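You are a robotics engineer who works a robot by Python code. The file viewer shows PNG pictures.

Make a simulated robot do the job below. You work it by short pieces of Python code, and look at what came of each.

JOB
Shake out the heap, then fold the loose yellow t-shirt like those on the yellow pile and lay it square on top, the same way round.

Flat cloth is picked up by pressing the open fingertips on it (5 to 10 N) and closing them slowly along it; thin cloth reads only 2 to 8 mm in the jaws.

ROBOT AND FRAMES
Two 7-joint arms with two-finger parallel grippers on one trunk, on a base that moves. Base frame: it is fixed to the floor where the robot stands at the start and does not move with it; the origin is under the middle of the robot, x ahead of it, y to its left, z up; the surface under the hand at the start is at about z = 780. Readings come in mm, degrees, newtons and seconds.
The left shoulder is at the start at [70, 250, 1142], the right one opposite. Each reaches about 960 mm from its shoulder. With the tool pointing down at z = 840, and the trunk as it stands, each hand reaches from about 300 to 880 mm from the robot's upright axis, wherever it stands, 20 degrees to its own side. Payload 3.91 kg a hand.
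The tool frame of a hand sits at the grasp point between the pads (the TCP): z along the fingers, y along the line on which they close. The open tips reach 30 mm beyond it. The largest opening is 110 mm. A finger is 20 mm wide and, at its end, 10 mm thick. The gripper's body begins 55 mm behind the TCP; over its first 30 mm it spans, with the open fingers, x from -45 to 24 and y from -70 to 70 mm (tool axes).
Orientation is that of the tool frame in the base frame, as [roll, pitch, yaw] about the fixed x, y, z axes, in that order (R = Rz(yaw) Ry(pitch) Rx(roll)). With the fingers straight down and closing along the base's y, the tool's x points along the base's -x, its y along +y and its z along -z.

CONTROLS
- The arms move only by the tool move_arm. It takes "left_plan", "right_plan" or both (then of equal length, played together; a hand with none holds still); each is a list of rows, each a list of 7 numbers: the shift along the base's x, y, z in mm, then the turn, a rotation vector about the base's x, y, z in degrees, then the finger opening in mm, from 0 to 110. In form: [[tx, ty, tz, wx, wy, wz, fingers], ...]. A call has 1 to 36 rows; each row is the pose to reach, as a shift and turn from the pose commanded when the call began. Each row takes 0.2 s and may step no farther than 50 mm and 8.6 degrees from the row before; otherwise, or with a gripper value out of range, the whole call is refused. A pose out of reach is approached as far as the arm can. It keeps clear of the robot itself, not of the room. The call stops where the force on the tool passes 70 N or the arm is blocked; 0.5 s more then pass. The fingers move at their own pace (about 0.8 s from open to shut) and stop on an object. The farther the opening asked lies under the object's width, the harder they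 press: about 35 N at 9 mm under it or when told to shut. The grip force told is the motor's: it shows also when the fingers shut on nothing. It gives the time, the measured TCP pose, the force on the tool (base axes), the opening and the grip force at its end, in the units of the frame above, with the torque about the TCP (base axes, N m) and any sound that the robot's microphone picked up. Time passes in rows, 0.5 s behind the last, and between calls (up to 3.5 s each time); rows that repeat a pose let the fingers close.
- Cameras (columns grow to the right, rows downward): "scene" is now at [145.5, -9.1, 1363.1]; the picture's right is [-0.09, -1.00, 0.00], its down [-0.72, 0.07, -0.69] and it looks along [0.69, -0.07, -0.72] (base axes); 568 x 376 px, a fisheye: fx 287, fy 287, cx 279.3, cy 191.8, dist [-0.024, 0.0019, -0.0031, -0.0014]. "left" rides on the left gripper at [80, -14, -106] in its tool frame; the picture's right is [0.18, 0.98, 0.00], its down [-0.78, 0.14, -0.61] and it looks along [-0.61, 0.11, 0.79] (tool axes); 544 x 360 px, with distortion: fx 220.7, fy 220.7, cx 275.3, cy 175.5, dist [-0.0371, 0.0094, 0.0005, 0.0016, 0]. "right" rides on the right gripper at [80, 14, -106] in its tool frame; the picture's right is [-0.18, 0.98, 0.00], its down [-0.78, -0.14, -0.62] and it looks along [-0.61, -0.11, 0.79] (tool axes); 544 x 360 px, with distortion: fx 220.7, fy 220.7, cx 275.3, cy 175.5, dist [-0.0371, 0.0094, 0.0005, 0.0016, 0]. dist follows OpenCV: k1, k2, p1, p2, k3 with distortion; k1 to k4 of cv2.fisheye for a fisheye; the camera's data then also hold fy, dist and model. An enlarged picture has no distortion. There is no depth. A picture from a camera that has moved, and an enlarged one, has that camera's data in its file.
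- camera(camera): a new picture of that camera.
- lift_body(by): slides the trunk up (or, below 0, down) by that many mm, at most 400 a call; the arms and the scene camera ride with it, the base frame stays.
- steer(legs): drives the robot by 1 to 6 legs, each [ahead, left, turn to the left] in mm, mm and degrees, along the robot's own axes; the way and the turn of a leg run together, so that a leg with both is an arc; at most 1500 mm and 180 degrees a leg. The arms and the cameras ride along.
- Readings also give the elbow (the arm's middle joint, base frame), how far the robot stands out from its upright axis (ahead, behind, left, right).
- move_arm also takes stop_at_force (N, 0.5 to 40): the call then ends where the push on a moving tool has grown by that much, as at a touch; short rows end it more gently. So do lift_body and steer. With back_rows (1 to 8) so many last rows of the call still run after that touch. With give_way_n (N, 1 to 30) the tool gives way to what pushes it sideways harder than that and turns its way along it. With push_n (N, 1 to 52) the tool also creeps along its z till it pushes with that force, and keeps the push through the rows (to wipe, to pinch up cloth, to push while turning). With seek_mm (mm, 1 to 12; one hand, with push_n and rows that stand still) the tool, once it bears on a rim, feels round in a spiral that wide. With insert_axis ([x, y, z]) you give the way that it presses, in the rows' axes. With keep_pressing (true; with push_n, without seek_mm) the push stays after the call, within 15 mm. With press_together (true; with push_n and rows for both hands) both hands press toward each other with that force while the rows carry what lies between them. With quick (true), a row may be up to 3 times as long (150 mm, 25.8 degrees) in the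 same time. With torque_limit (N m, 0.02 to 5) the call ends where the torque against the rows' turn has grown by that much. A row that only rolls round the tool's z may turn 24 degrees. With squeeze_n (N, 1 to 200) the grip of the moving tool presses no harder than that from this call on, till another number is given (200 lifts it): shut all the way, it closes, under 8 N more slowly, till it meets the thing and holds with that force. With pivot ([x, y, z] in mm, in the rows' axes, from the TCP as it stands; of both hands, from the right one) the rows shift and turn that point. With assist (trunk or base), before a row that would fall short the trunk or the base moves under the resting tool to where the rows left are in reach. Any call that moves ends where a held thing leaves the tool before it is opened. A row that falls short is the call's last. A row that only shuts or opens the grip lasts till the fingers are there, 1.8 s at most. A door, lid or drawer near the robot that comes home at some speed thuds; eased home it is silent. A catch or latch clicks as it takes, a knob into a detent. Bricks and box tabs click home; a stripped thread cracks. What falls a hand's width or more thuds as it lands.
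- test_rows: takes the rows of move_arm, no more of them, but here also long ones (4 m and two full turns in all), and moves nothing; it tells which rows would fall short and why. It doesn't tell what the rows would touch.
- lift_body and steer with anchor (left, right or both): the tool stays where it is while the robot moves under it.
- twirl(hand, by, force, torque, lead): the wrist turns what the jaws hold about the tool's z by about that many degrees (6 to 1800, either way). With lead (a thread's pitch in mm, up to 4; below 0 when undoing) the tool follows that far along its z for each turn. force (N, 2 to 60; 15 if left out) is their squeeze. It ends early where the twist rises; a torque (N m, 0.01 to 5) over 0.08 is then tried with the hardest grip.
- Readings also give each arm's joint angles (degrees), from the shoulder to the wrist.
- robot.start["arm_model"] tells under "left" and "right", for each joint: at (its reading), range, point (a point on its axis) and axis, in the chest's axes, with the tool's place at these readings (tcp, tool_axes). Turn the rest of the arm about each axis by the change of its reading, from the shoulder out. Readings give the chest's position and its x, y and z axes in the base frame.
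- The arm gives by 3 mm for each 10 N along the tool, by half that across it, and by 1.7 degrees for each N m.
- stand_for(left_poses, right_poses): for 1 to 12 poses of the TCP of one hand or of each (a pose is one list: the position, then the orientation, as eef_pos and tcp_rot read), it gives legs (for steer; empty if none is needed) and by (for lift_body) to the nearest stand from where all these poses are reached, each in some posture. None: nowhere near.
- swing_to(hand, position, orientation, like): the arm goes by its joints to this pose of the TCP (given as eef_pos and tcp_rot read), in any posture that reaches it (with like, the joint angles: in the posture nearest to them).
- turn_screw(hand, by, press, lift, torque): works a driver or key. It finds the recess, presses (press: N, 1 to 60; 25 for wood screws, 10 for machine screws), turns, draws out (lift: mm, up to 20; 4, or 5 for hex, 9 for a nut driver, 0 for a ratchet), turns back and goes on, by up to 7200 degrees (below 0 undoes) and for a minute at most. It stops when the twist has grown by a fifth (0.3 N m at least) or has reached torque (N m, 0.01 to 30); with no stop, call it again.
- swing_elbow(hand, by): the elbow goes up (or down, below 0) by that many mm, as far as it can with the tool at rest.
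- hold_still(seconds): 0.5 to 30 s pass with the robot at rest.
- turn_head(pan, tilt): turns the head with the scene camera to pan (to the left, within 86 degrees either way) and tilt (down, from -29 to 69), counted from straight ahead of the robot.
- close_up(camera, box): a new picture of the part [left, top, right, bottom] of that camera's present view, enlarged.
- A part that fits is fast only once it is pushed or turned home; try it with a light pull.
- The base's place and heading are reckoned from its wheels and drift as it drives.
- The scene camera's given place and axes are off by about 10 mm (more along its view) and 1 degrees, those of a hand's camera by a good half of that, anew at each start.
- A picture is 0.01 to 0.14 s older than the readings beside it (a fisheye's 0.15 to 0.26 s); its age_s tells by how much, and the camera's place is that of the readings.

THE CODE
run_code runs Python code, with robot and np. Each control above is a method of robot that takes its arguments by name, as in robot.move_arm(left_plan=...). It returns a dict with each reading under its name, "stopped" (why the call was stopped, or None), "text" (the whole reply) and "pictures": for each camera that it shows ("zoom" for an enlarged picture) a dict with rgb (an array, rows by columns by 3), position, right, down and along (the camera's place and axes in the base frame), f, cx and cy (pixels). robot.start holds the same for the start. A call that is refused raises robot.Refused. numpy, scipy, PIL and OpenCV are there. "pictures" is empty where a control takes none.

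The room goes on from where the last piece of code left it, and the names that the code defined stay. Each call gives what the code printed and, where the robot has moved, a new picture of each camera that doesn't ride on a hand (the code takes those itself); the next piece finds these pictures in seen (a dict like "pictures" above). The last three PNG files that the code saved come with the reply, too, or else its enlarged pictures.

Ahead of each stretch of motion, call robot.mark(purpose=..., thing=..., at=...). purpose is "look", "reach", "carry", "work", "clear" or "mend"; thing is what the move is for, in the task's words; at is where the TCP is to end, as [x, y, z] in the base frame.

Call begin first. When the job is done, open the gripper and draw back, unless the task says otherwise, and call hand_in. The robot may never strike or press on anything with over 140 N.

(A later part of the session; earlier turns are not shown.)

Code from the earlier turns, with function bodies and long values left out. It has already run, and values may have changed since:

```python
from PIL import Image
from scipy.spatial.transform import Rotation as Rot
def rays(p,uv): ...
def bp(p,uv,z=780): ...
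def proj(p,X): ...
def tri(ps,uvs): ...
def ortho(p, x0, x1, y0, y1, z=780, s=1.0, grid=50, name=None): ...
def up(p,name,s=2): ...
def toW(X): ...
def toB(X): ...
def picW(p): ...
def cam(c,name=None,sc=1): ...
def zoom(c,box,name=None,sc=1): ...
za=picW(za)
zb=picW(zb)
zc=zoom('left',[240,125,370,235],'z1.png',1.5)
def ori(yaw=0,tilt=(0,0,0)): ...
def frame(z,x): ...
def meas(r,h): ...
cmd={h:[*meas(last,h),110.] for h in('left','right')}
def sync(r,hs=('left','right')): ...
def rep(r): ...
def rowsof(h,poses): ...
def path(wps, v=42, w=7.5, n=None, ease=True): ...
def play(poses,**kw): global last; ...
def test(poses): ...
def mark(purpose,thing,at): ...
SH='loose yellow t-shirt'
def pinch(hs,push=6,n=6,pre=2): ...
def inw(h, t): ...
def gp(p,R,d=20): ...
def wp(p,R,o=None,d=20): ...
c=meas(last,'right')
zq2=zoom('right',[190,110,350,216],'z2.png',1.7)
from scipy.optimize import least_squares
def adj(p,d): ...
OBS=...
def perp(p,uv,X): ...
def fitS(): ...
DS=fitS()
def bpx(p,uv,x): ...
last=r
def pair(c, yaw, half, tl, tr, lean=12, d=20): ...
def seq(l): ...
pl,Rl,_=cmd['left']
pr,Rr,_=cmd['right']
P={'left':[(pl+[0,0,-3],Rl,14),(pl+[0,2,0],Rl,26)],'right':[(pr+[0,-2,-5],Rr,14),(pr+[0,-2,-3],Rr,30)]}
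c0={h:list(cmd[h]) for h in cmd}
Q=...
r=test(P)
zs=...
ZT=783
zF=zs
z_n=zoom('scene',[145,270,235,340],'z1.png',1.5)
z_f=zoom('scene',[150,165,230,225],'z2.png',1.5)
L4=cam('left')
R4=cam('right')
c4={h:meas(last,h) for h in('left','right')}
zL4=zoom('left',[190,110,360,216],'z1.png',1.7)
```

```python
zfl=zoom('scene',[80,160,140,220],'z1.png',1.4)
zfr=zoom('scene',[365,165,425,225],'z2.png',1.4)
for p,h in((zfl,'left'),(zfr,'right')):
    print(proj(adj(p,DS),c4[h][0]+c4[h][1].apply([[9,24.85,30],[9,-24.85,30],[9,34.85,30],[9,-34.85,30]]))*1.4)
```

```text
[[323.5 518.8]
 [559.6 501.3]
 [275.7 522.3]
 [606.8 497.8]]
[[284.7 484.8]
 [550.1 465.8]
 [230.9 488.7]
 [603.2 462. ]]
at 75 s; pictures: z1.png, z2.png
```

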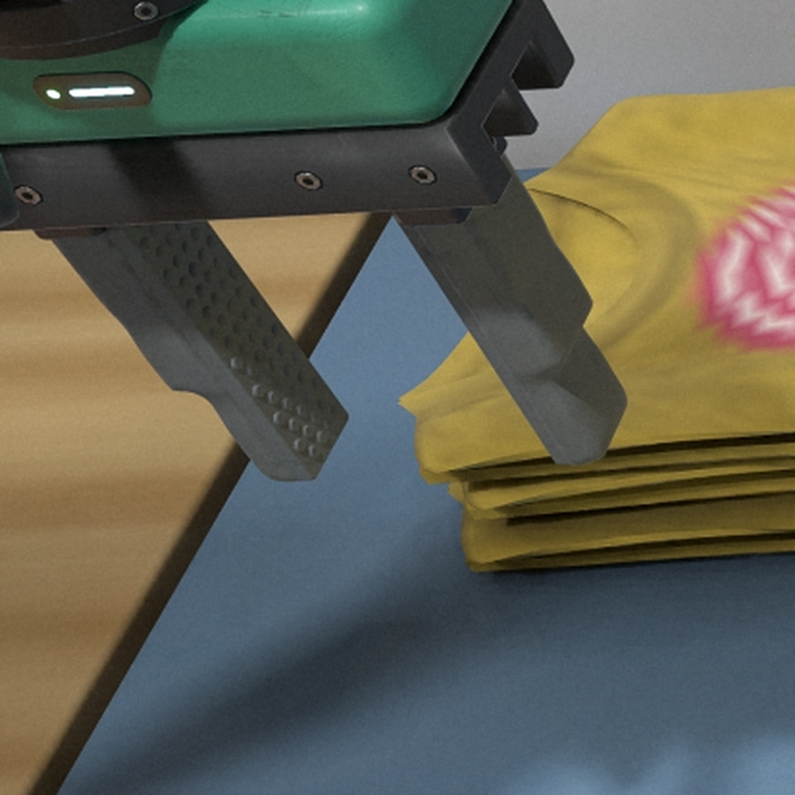

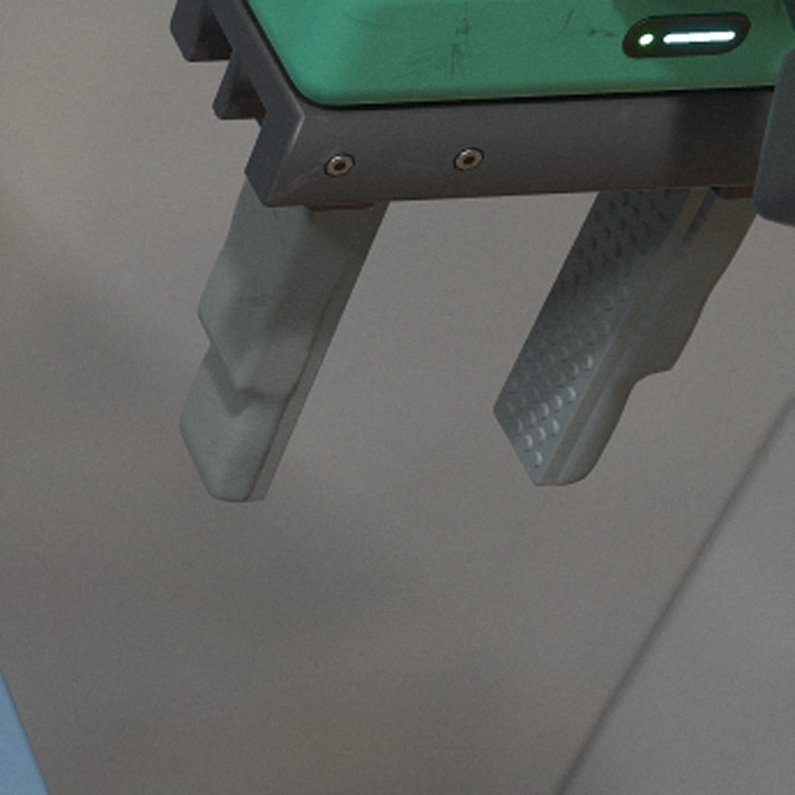

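```python
A=lambda *a: np.array(a,float)
T=lambda cc,v: cc[0]+cc[1].apply(v)
KN=[('s',p,uv,X,3) for p,uv,X in OBS[:3]]
KN+=[('s',zfl,A(315,479)/1.4,T(c4['left'],[9,25.5,30]),3.5),('s',zfl,A(555,463)/1.4,T(c4['left'],[9,-25.5,30]),3.5),
     ('s',zfr,A(264,499)/1.4,T(c4['right'],[9,25.5,30]),3.5),('s',zfr,A(537,486)/1.4,T(c4['right'],[9,-25.5,30]),3.5)]
KN+=[('l',zL4,A(672,245)/1.7,T(c4['left'],[9,25.5,30]),.7),('l',zL4,A(288,180)/1.7,T(c4['left'],[9,-25.5,30]),.7),('l',zL4,A(638,362)/1.7,T(c4['left'],[-9,25.5,30]),.7),
     ('r',zq2,A(699,135)/1.7,T(c,[9,30.7,30]),.7),('r',zq2,A(216,215)/1.7,T(c,[9,-30.7,30]),.7),('r',zq2,A(260,335)/1.7,T(c,[-9,-30.7,30]),.7)]
SHR=[([('s',z_f,A(27,779)/1.5),('l',L4,A(501,213)/2)],787),
     ([('s',z_n,A(113,62)/1.5),('l',L4,A(526,52)/2)],787),
     ([('s',z_f,A(708,443)/1.5),('l',L4,A(300,300)/2),('r',R4,A(1009,331)/2)],787),
     ([('s',zF,A(627,269)/1.6),('r',R4,A(739,377)/2)],786),
     ([('s',zF,A(126,225)/1.6),('l',L4,A(535,425)/2)],None),
     ([('s',za,A(398,471)),('r',zr0 if 'zr0' in globals() else None,None)],None)][:5]
def BA():
    X0=np.concatenate([bp(adj(o[0][1],DS),o[0][2],z or 825)[0] for o,z in SHR])
    def f(v):
        D={'s':v[:6],'l':v[6:12],'r':v[12:18]}; Xs=v[18:].reshape(-1,3); res=[]
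        for k,p,uv,X,s in KN: res.append(perp(adj(p,D[k]),uv,X)/s)
        for (o,z),X in zip(SHR,Xs):
            for k,p,uv in o: res.append(perp(adj(p,D[k]),uv,X)/2.5)
            if z: res.append([(X[2]-z)/2.])
        res+= [v[:2]/7,v[2:3]/10,v[3:6]/.8,v[6:9]/4,v[9:12]/.5,v[12:15]/4,v[15:18]/.5]
        return np.concatenate(res)
    s=least_squares(f,np.r_[DS,np.zeros(12),X0]); v=s.x
    print(np.round(v[:18].reshape(3,6),2).tolist(),s.cost); print(v[18:].reshape(-1,3))
    D={'s':v[:6],'l':v[6:12],'r':v[12:18]}
    for k,p,uv,X,_ in KN: print(k,perp(adj(p,D[k]),uv,X),end=' ')
    print()
    for (o,z),X in zip(SHR,v[18:].reshape(-1,3)): print([(k,perp(adj(p,D[k]),uv,X)) for k,p,uv in o])
    return D
D=BA()
DD={'scene':D['s'],'left':D['l'],'right':D['r']}
def camc(c,name=None,sc=1): return adj(cam(c,name,sc),DD[c])
def zoomc(c,box,name=None,sc=1): return adj(zoom(c,box,name,sc),DD[c])
ortho(adj(zF,D['s']),290,900,-330,400,z=786,s=1.5,grid=50,name='o1.png');
ortho(adj(zb,D['s']),670,900,140,420,z=828,s=3,grid=20,name='o2.png');
ortho(adj(zc,D['l']),670,900,140,420,z=828,s=3,grid=20,name='o3.png');
```

```text
[[-3.98, -10.0, -2.58, -0.02, -0.58, -1.16], [0.41, -7.14, -3.69, -0.14, -0.52, -0.7], [1.01, -1.61, -4.67, 0.44, 0.65, -0.15]] 14.924793792838464
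[[ 598.2  205.2  787.5]
 [ 494.2  205.9  786.4]
 [ 711.4   37.9  784.8]
 [ 723.8 -212.   786.3]
 [ 770.3  260.6  832.6]]
s [-0.2  1.5 -0.5] s [ 0.9 -1.4  0.9] s [0.9 0.1 2. ] s [-0.3  0.1 -0.2] s [-0.6 -0.2 -0.7] s [ 0.3 -0.5  0.6] s [ 0.6 -0.4  0.8] l [0.2 0.4 0.2] l [ 0.2 -0.   0.1] l [-0.8 -0.2 -0.7] r [ 0.4 -0.2 -0.4] r [ 0.1 -0.1 -0.2] r [-0.4  0.2  0.5] 
[('s', array([-0.7, -0.9, -1. ])), ('l', array([0.7, 0.9, 0.2]))]
[('s', array([0.9, 0.9, 1. ])), ('l', array([-0.9, -0.9, -0. ]))]
[('s', array([ 0.3, -0.1,  0.2])), ('l', array([ 1.8, -2.1,  2.6])), ('r', array([-2.1,  2.2,  0.6]))]
[('s', array([-0.1,  0.8, -0.2])), ('r', array([ 0.1, -0.8, -0.3]))]
[('s', array([-0.8,  0.1, -0.8])), ('l', array([ 0.8, -0.1,  0.8]))]
at 75 s; pictures: o1.png, o2.png, o3.png
```

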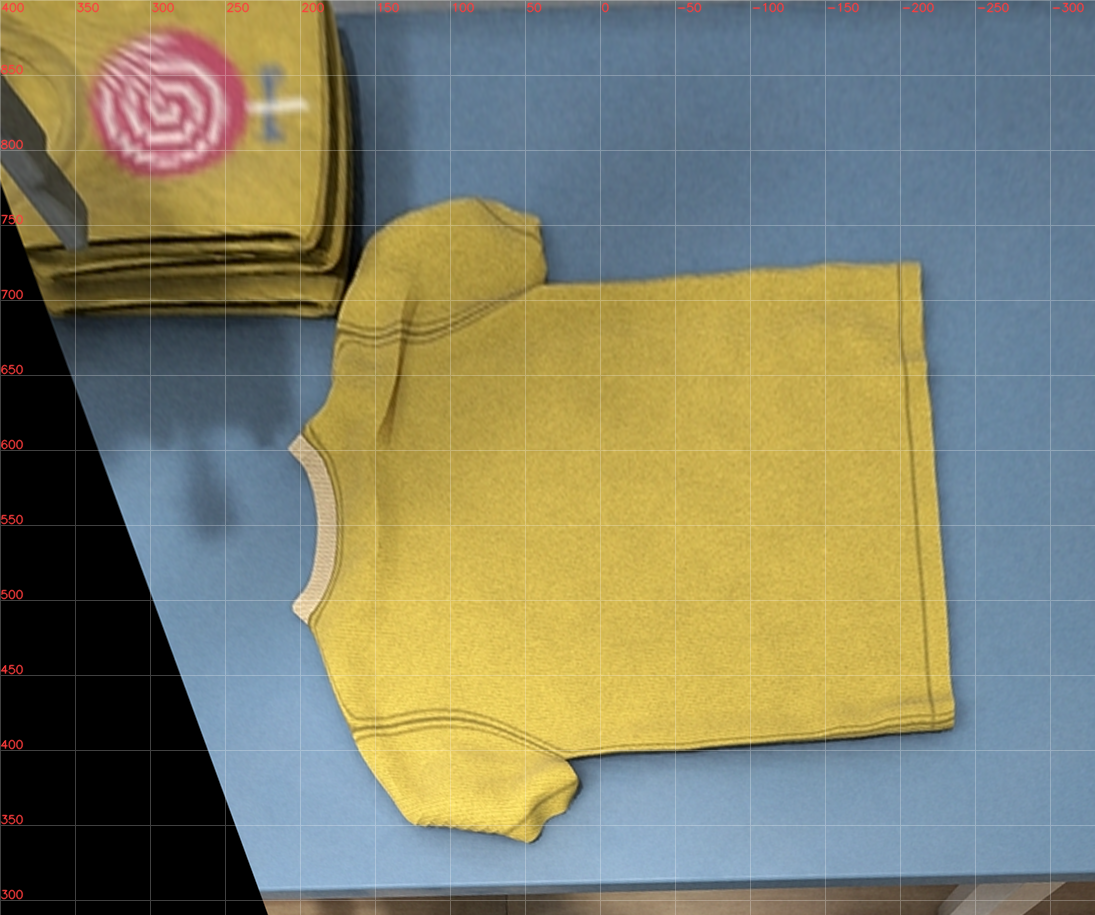

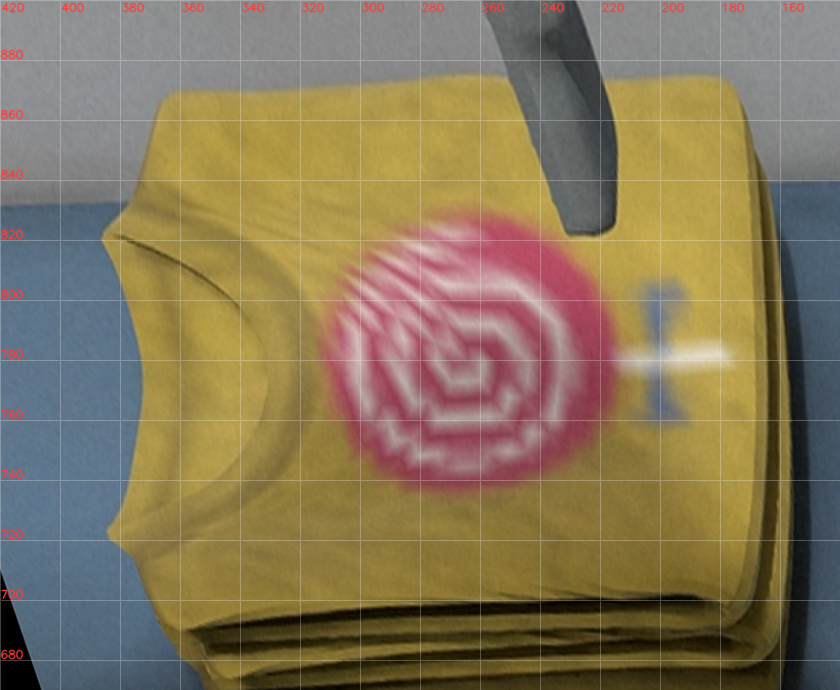

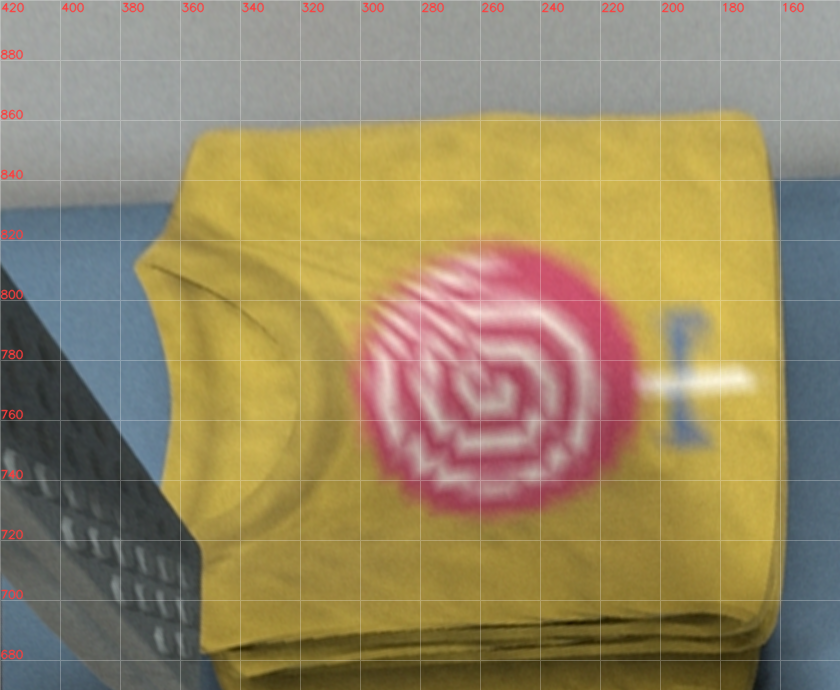

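```python
SA=3.0; SC=np.array([556.,0,0]); RS=Rot.from_euler('z',SA,degrees=True)
def Sp(b,a,z): return SC+RS.apply([b,a,z])
def Sinv(X): return RS.inv().apply(np.asarray(X,float)-SC)
def so(t,yaw=-90): return RS*Rot.from_euler('y',-t,degrees=True)*ori(yaw)   # t>0: fingers point toward +b (far)
def tipw(p,R,o=None): return wp(p,R,o,30)
P=path({'left':[tipw(Sp(150,130,905),so(-2,-60),44),tipw(Sp(208,85,830),so(-5),40)],
        'right':[tipw(Sp(100,-250,900),so(-2,-60),40),tipw(Sp(151,-200,830),so(-5),36)]})
r=test(P)
if 'every row' in r['text']:
    mark('reach',SH,P['left'][-1][0])
    play(P)
    L=camc('left','l.png',1.5);R=camc('right','r.png',1.5)
    o1=ortho(L,660,820,0,200,z=790,s=3,grid=20);o2=ortho(R,660,820,-280,-120,z=786,s=3,grid=20)
    Image.fromarray(np.hstack([o1,o2])).save('o1.png')
    print(Sp(208,85,830),Sp(151,-200,830))
```

```text
13 rows; every row is in reach
t 78.4 stopped None
left [760.   95.1 860.2] z [-0.09, -0.01, -1.0] x [-0.05, 1.0, -0.01] F [-0.7  0.  -0.3] open 40.7 g 0.1 q [82, 21, -89, 54, 88, -88, -54] elb [ 451.7  281.8 1092.1]
right [ 718.8 -192.8  860.1] z [-0.09, -0.0, -1.0] x [-0.05, 1.0, 0.0] F [0.4 0.3 0.1] open 35.4 g 0.0 q [86, 16, -97, 61, -86, 84, -49] elb [ 457.  -435.8 1112. ]
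  > left joints allow a turn about the tool's z of: [110.0, -220.0]
  > right joints allow a turn about the tool's z of: [220.0, -120.0]
[759.3  95.8 830. ] [ 717.3 -191.8  830. ]
at 78 s; pictures: scene, l.png, r.png, o1.png
```

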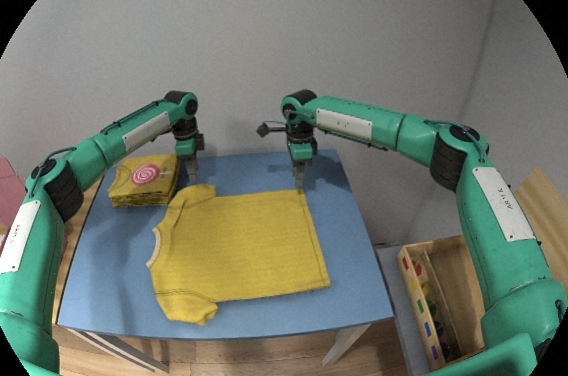

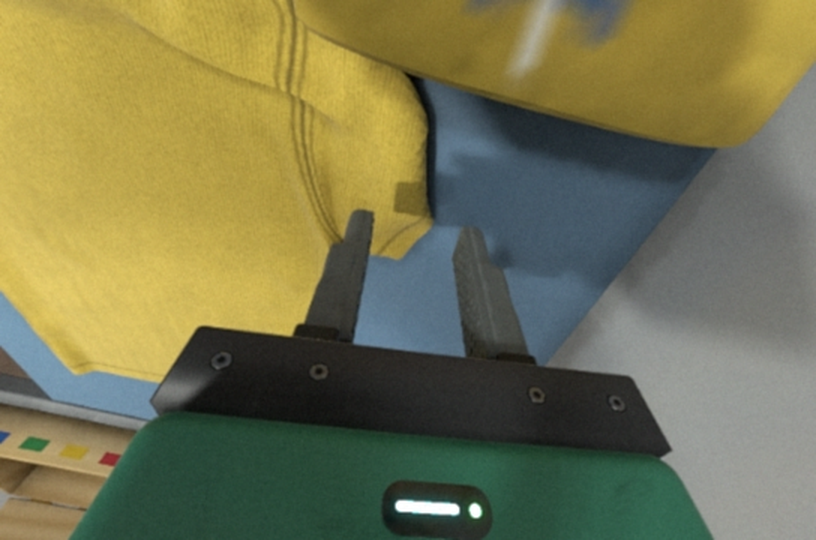

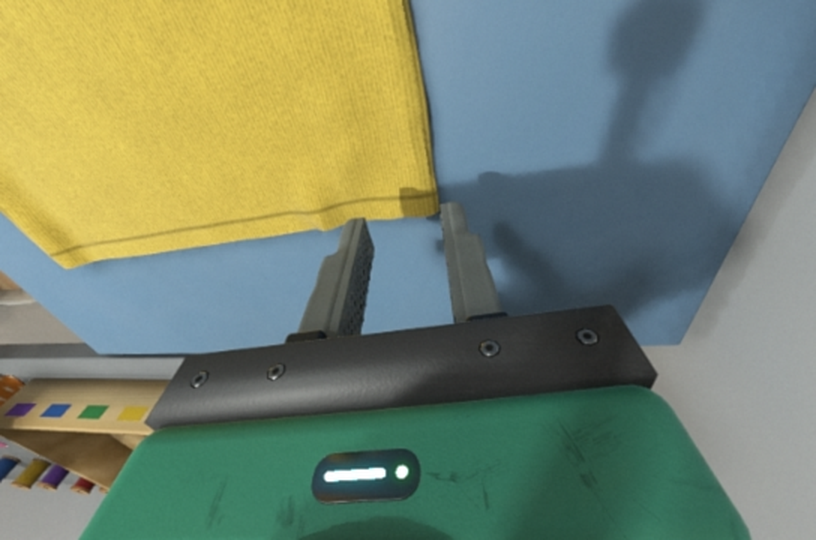

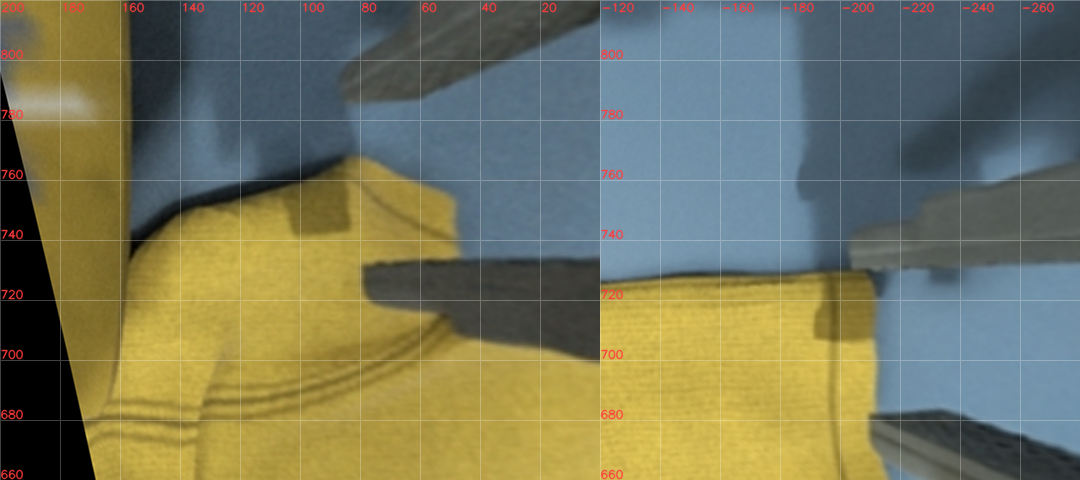

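```python
def pinch2(dirs,push=6,n=7,pre=4,endo=0):
    P={}
    for h,dv in dirs.items():
        p,R_,o0=cmd[h]; dv=np.array(dv,float)
        P[h]=[(p,R_,o0)]*pre
        for o in np.linspace(o0,8,n)[1:]: P[h].append((p+dv*(o0-o)/2,R_,o))
        P[h]+=[(p+dv*(o0-5)/2,R_,0)]*3
    return play(P,push_n=push)
bh=RS.apply([1,0,0]); ah=RS.apply([0,1,0])
mark('work',SH,Sp(188,85,815))
play(path({'left':[tipw(Sp(206,85,792),so(-5))],'right':[tipw(Sp(154,-198,790),so(-5))]},v=25))
r=pinch2({'left':-bh,'right':-bh})
L=camc('left','l.png',1.5);R=camc('right','r.png',1.5)
```

```text
t 79.4 stopped None
left [758.4  94.4 822.8] z [-0.09, -0.01, -1.0] x [-0.05, 1.0, -0.01] F [-0.4  0.6 -0.6] open 40.7 g 0.1 q [79, 20, -89, 52, 87, -85, -55] elb [ 450.9  276.9 1072.2]
right [ 721.3 -190.3  820.6] z [-0.09, -0.0, -1.0] x [-0.05, 1.0, 0.0] F [-0.1  0.2 -0.1] open 35.4 g 0.1 q [83, 15, -98, 58, -88, 82, -50] elb [ 457.9 -425.4 1091. ]
  > left joints allow a turn about the tool's z of: [110.0, -220.0]
  > right joints allow a turn about the tool's z of: [220.0, -120.0]
t 82.3 stopped None
left [740.2  93.2 807.3] z [-0.09, -0.0, -1.0] x [-0.05, 1.0, -0.0] F [ 1.3 -0.3  5.5] open 2.5 g 16.6 q [78, 22, -89, 57, 86, -84, -52] elb [ 444.7  290.7 1063. ]
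right [ 705.6 -191.6  810.9] z [-0.08, -0.0, -1.0] x [-0.06, 1.0, 0.0] F [1.3 0.5 5.1] open 2.5 g 23.5 q [82, 17, -98, 63, -89, 80, -47] elb [ 453.7 -438.1 1087.1]
  > left joints allow a turn about the tool's z of: [120.0, -220.0]
  > right joints allow a turn about the tool's z of: [220.0, -120.0]
at 82 s; pictures: scene, l.png, r.png
```

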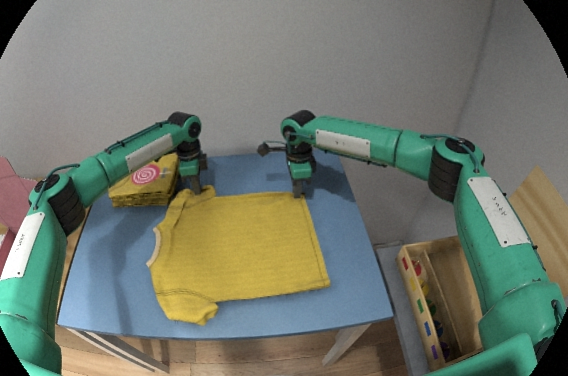

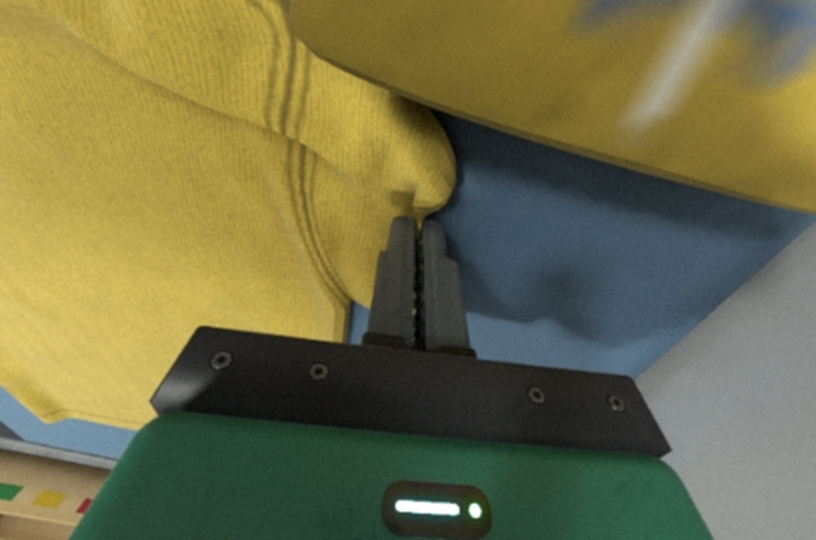

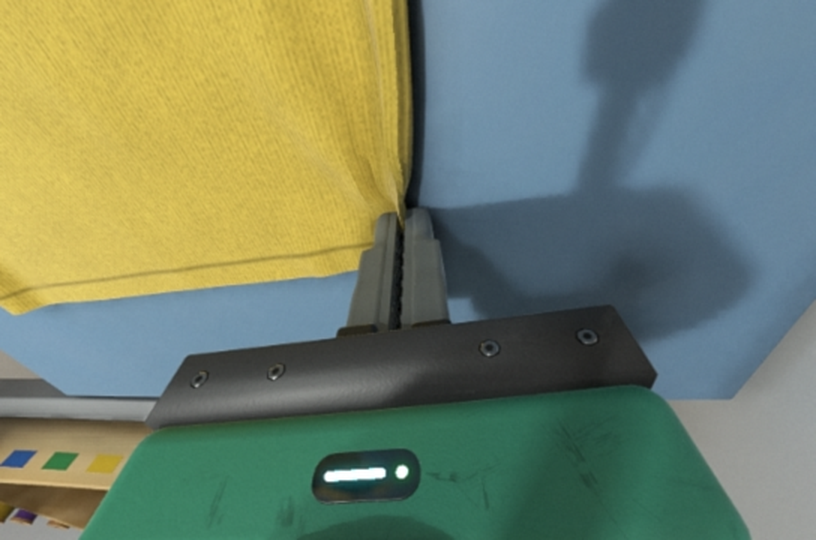

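```python
def tipnow(h): return cmd[h][0]+30*cmd[h][1].as_matrix()[:,2]
def arc(p0,p1,H,N,Rf,e=1.5):
    out=[]
    for i in range(1,N+1):
        s=i/N; s=0.5*s+0.5*(3*s*s-2*s**3); th=np.pi*s
        cx=np.sign(np.cos(th))*abs(np.cos(th))**(2/e); sy=abs(np.sin(th))**(2/e)
        f=(1-cx)/2; p=np.array(p0)*(1-f)+np.array(p1)*f+[0,0,H*sy]
        out.append(tipw(p,Rf(s),0))
    return out
l0,r0=tipnow('left'),tipnow('right'); sl,sr=Sinv(l0),Sinv(r0); print(sl,sr)
P={'left':arc(l0,Sp(-10,sl[1]+2,797),86,14,lambda s:so(-5+40*s),e=1.7),
   'right':arc(r0,Sp(41,sr[1]-2,797),42,14,lambda s:so(-5+40*s),e=1.7)}
r=test(P)
if 'every row' in r['text']:
    mark('work',SH,P['left'][-1][0])
    play(P)
    L=camc('left','l.png',1.5);R=camc('right','r.png',1.5)
    zs=zoomc('scene',[130,120,380,350],'z1.png',1.6)
```

```text
[186.2  83.4 777.4] [ 136.9 -199.2  781. ]
14 rows; every row is in reach
t 86.4 stopped None
left [523.4  85.1 818.2] z [0.57, 0.03, -0.82] x [-0.05, 1.0, 0.0] F [ 1.4 -1.   0.1] open 2.5 g 17.5 q [72, 47, -99, 126, 31, -79, 3] elb [ 349.5  437.2 1049.8]
right [ 589.3 -199.7  819.3] z [0.57, 0.03, -0.82] x [-0.05, 1.0, 0.0] F [0.6 0.2 0.2] open 2.5 g 23.1 q [82, 34, -107, 113, -141, 70, 0] elb [ 405.6 -551.6 1090.2]
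  > left joints allow a turn about the tool's z of: [210.0, -250.0]
  > right joints allow a turn about the tool's z of: [210.0, -200.0]
at 87 s; pictures: scene, l.png, r.png, z1.png
```

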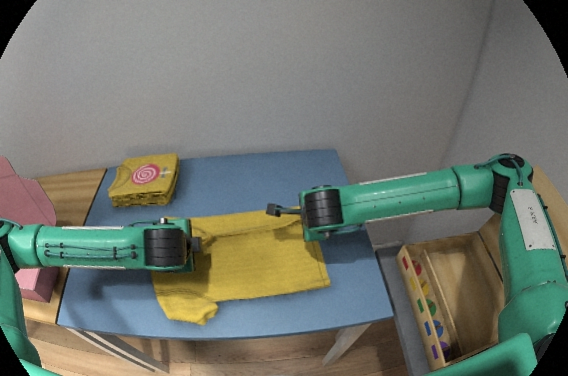

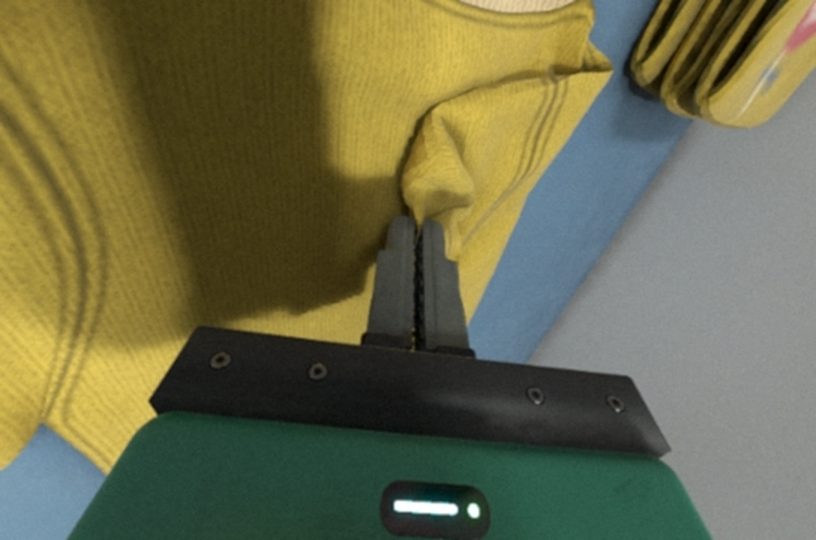

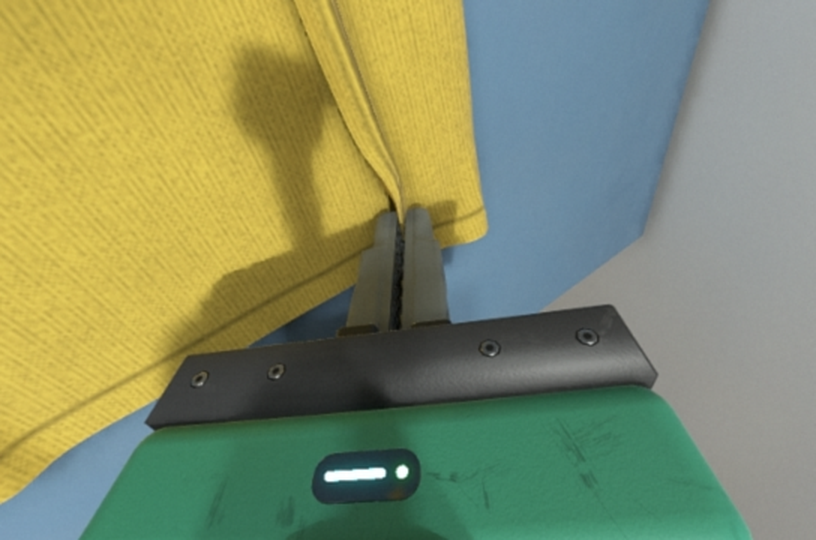

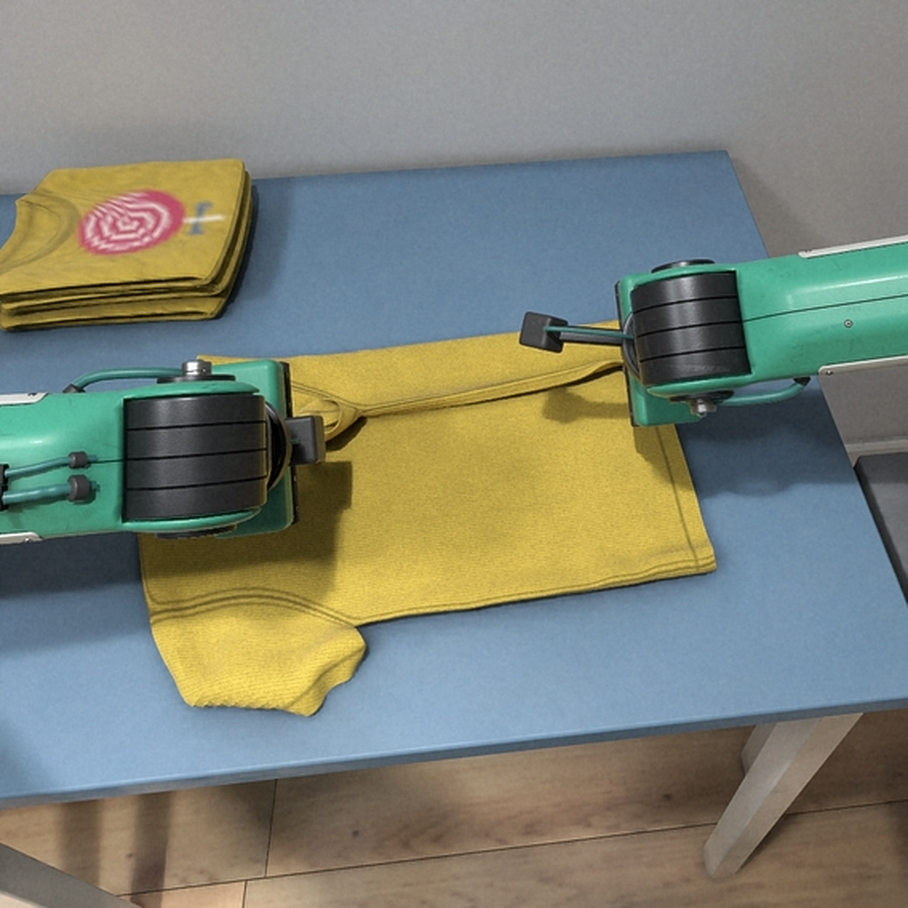

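```python
def picS(p):
    q=dict(p); q['position']=Sinv(p['position'])
    for k in('right','down','along'): q[k]=RS.inv().apply(p[k])
    return q
o1=ortho(picS(zs),-130,150,-260,240,z=789,s=2,grid=20);o2=ortho(picS(L),-130,150,-260,240,z=789,s=2,grid=20)
Image.fromarray(np.vstack([o1,o2])).save('o1.png')
ortho(picS(R),-50,150,-260,-60,z=789,s=3,grid=20,name='o2.png');
```

```text
at 87 s; pictures: o1.png, o2.png
```

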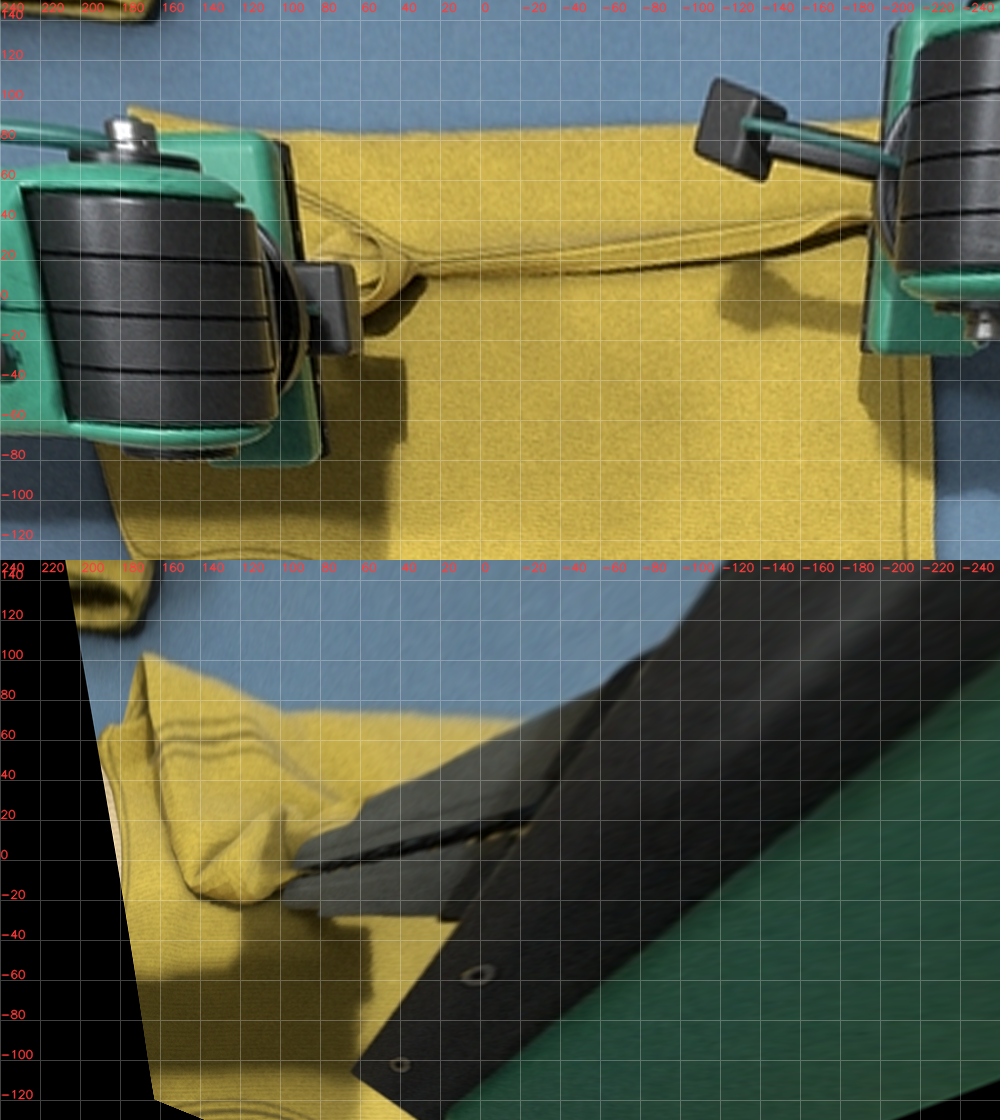

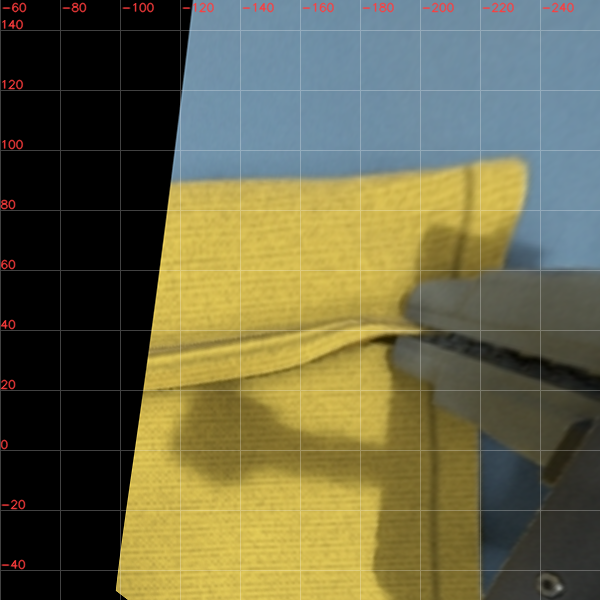

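```python
al_,ar_=sl[1]+2,sr[1]-2
P={'left':[tipw(Sp(-12,al_,799),so(35),10),tipw(Sp(-15,al_,804),so(35),24),tipw(Sp(-25,al_,806),so(35),28)],
   'right':[tipw(Sp(37,ar_,798),so(35),10),tipw(Sp(33,ar_,803),so(35),24),tipw(Sp(22,ar_,805),so(35),28)]}
c0={h:list(cmd[h]) for h in cmd}
for h in P: cmd[h]=list(P[h][-1])
Q=path({'left':[tipw(Sp(-60,al_,830),so(30),32),tipw(Sp(-130,90,865),so(15),38),tipw(Sp(-197,92,845),so(5),40)],
        'right':[tipw(Sp(-12,ar_,828),so(30),32),tipw(Sp(-85,-203,862),so(15),36),tipw(Sp(-150,-205,845),so(5),36)]})
cmd.update(c0)
for h in P: P[h]+=Q[h]
r=test(P)
if 'every row' in r['text']:
    mark('reach',SH,P['left'][-1][0])
    play(P)
    L=camc('left','l.png',1.5);R=camc('right')
    zs=zoomc('scene',[130,150,350,350],'z1.png',1.6)
    o1=ortho(picS(L),-240,120,-20,220,z=787,s=2.2,grid=20);o2=ortho(picS(R),-240,120,-260,-20,z=785,s=2.2,grid=20)
    Image.fromarray(np.hstack([o1,o2])).save('o1.png')
```

```text
9 rows; every row is in reach
t 89.7 stopped None
left [351.4  82.6 871.7] z [0.09, 0.0, -1.0] x [-0.05, 1.0, -0.0] F [ 0.6 -0.3 -0.5] open 38.5 g 0.1 q [76, 50, -93, 144, 68, -90, 8] elb [ 341.4  452.3 1074.1]
right [ 413.9 -212.4  872.2] z [0.09, 0.0, -1.0] x [-0.05, 1.0, 0.0] F [ 0.4 -0.   0.4] open 36.4 g 0.0 q [88, 39, -103, 131, -105, 81, 1] elb [ 391. -578. 1127.]
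  > left joints allow a turn about the tool's z of: [190.0, -170.0]
  > right joints allow a turn about the tool's z of: [180.0, -170.0]
at 90 s; pictures: scene, l.png, z1.png, o1.png
```

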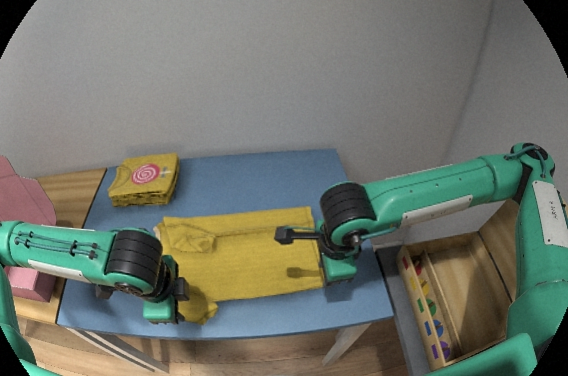

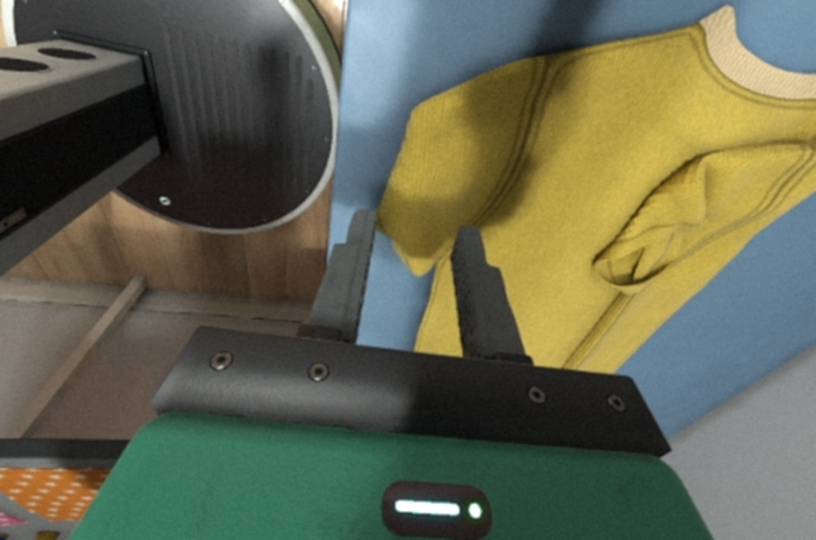

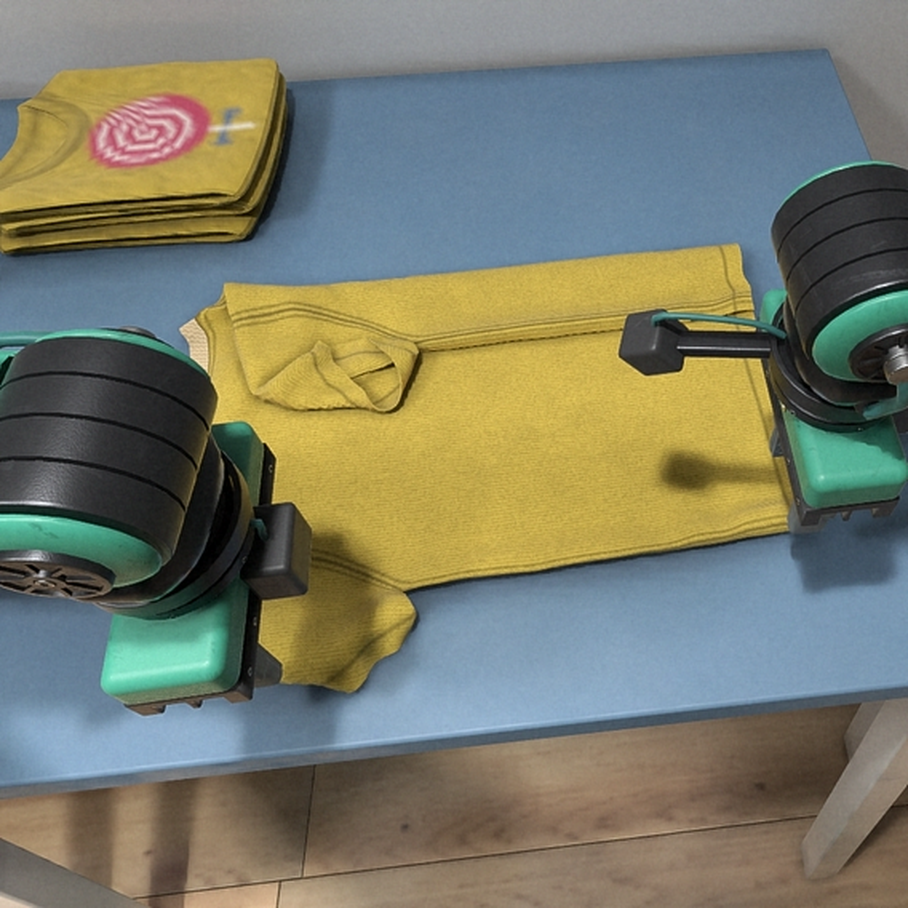

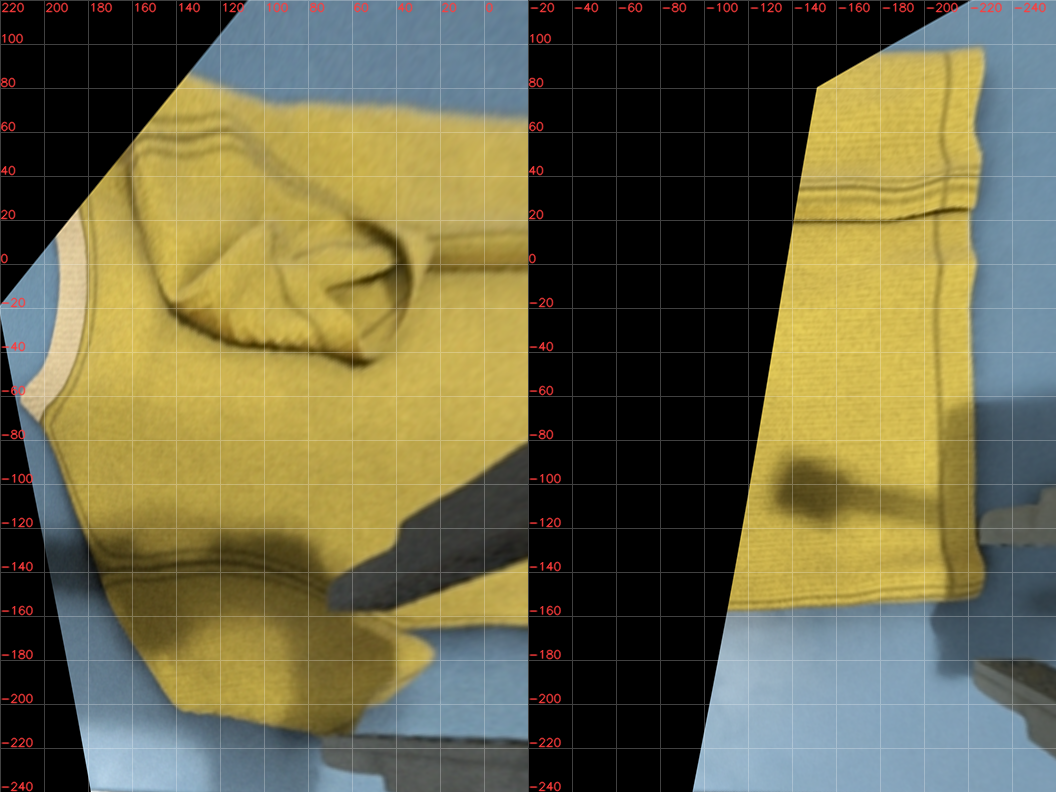

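```python
z1_=zoomc('scene',[155,205,225,265],'z1.png',1.5)
z2_=zoomc('left',[380,70,544,220],'z2.png',1.6)
ortho(picS(z1_),-60,120,10,230,z=787,s=4,grid=20,name='o1.png');
```

```text
at 90 s; pictures: z1.png, z2.png, o1.png
```

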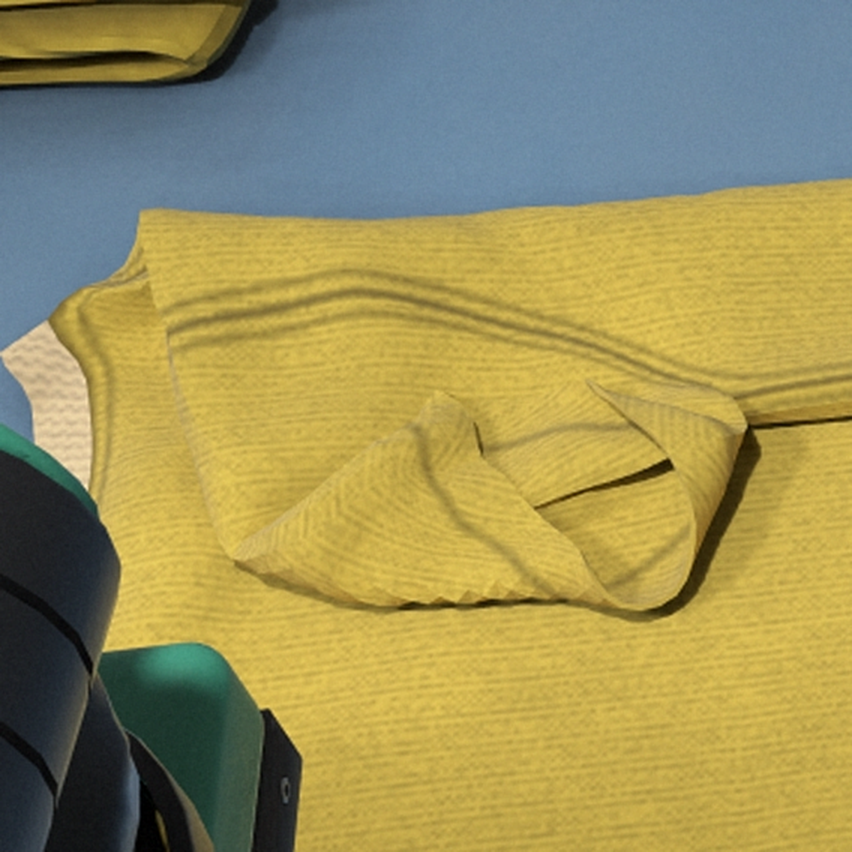

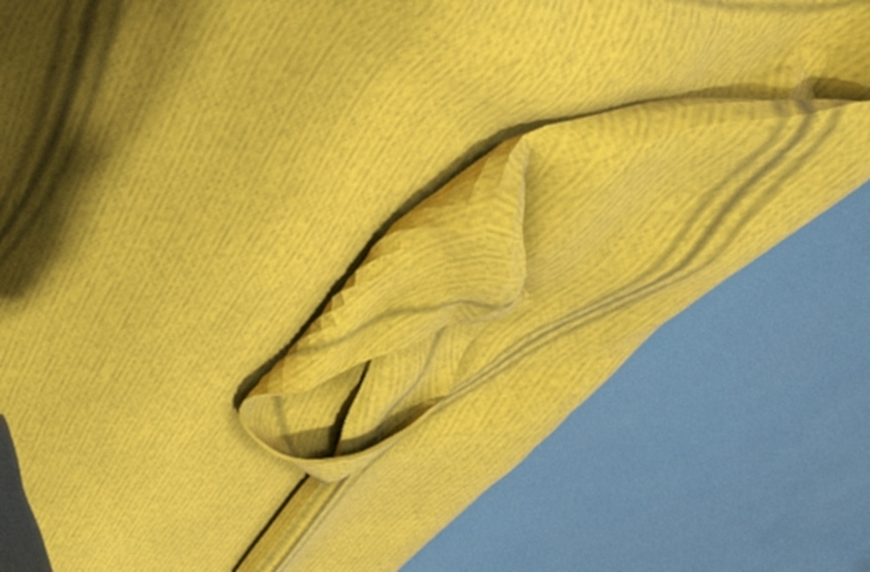

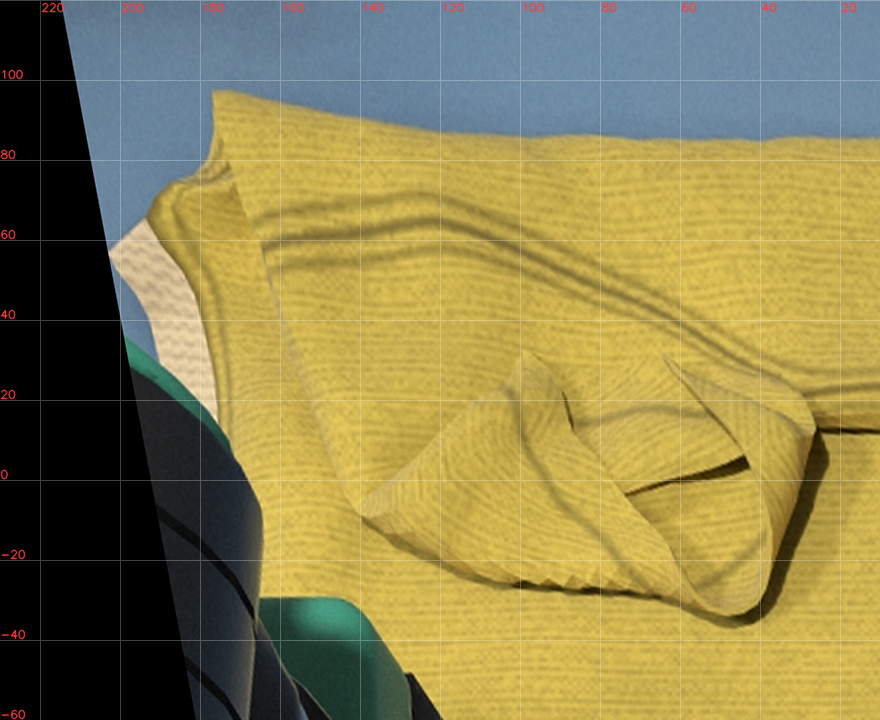

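```python
for k,a,b in(('corner',(440,392),(523,303)),('apex',(358,292),(690,270)),('top fold',(232,560),(525,132)),('gape',(650,610),(238,405)),('armpit',(745,430),(335,478)),('hem step',(535,507),(370,362))):
    X,e=tri([z1_,z2_],[A(*a)/1.5,A(*b)/1.6]); print(k,Sinv(X),e)
```

```text
corner [ 31.2  97.1 783.6] [2.9, 2.9]
apex [ 58.6 117.7 792.6] [1.3, 1.3]
top fold [ -5.3 141.9 779. ] [1.7, 1.7]
gape [-33.4  46.5 780.6] [2.9, 2.9]
armpit [  9.9  25.8 787.7] [1.2, 1.2]
hem step [ -6.3  72.2 786.6] [2.8, 2.8]
at 90 s; pictures: none, as the robot has not moved
```

```python
mark('mend',SH,Sp(22,99,855))
play(path({'left':[tipw(Sp(-90,96,858),so(0),34),tipw(Sp(22,99,825),so(0),30)]}))
L=camc('left','l.png',1.5)
z3_=zoomc('left',[200,70,360,176],'z2.png',1.7)
```

```text
t 91.7 stopped None
left [572.  101.2 851.1] z [-0.01, 0.0, -1.0] x [-0.05, 1.0, 0.0] F [-0.   0.1 -0.3] open 30.6 g 0.0 q [78, 43, -89, 104, 80, -85, -26] elb [ 376.7  415.6 1079.2]
right [ 413.6 -212.1  872.6] z [0.09, 0.0, -1.0] x [-0.05, 1.0, 0.0] F [0.5 0.  0.5] open 36.4 g 0.0 q [88, 39, -103, 131, -105, 81, 1] elb [ 391.1 -577.7 1128.1]
  > left joints allow a turn about the tool's z of: [140.0, -200.0]
at 92 s; pictures: scene, l.png, z2.png
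```

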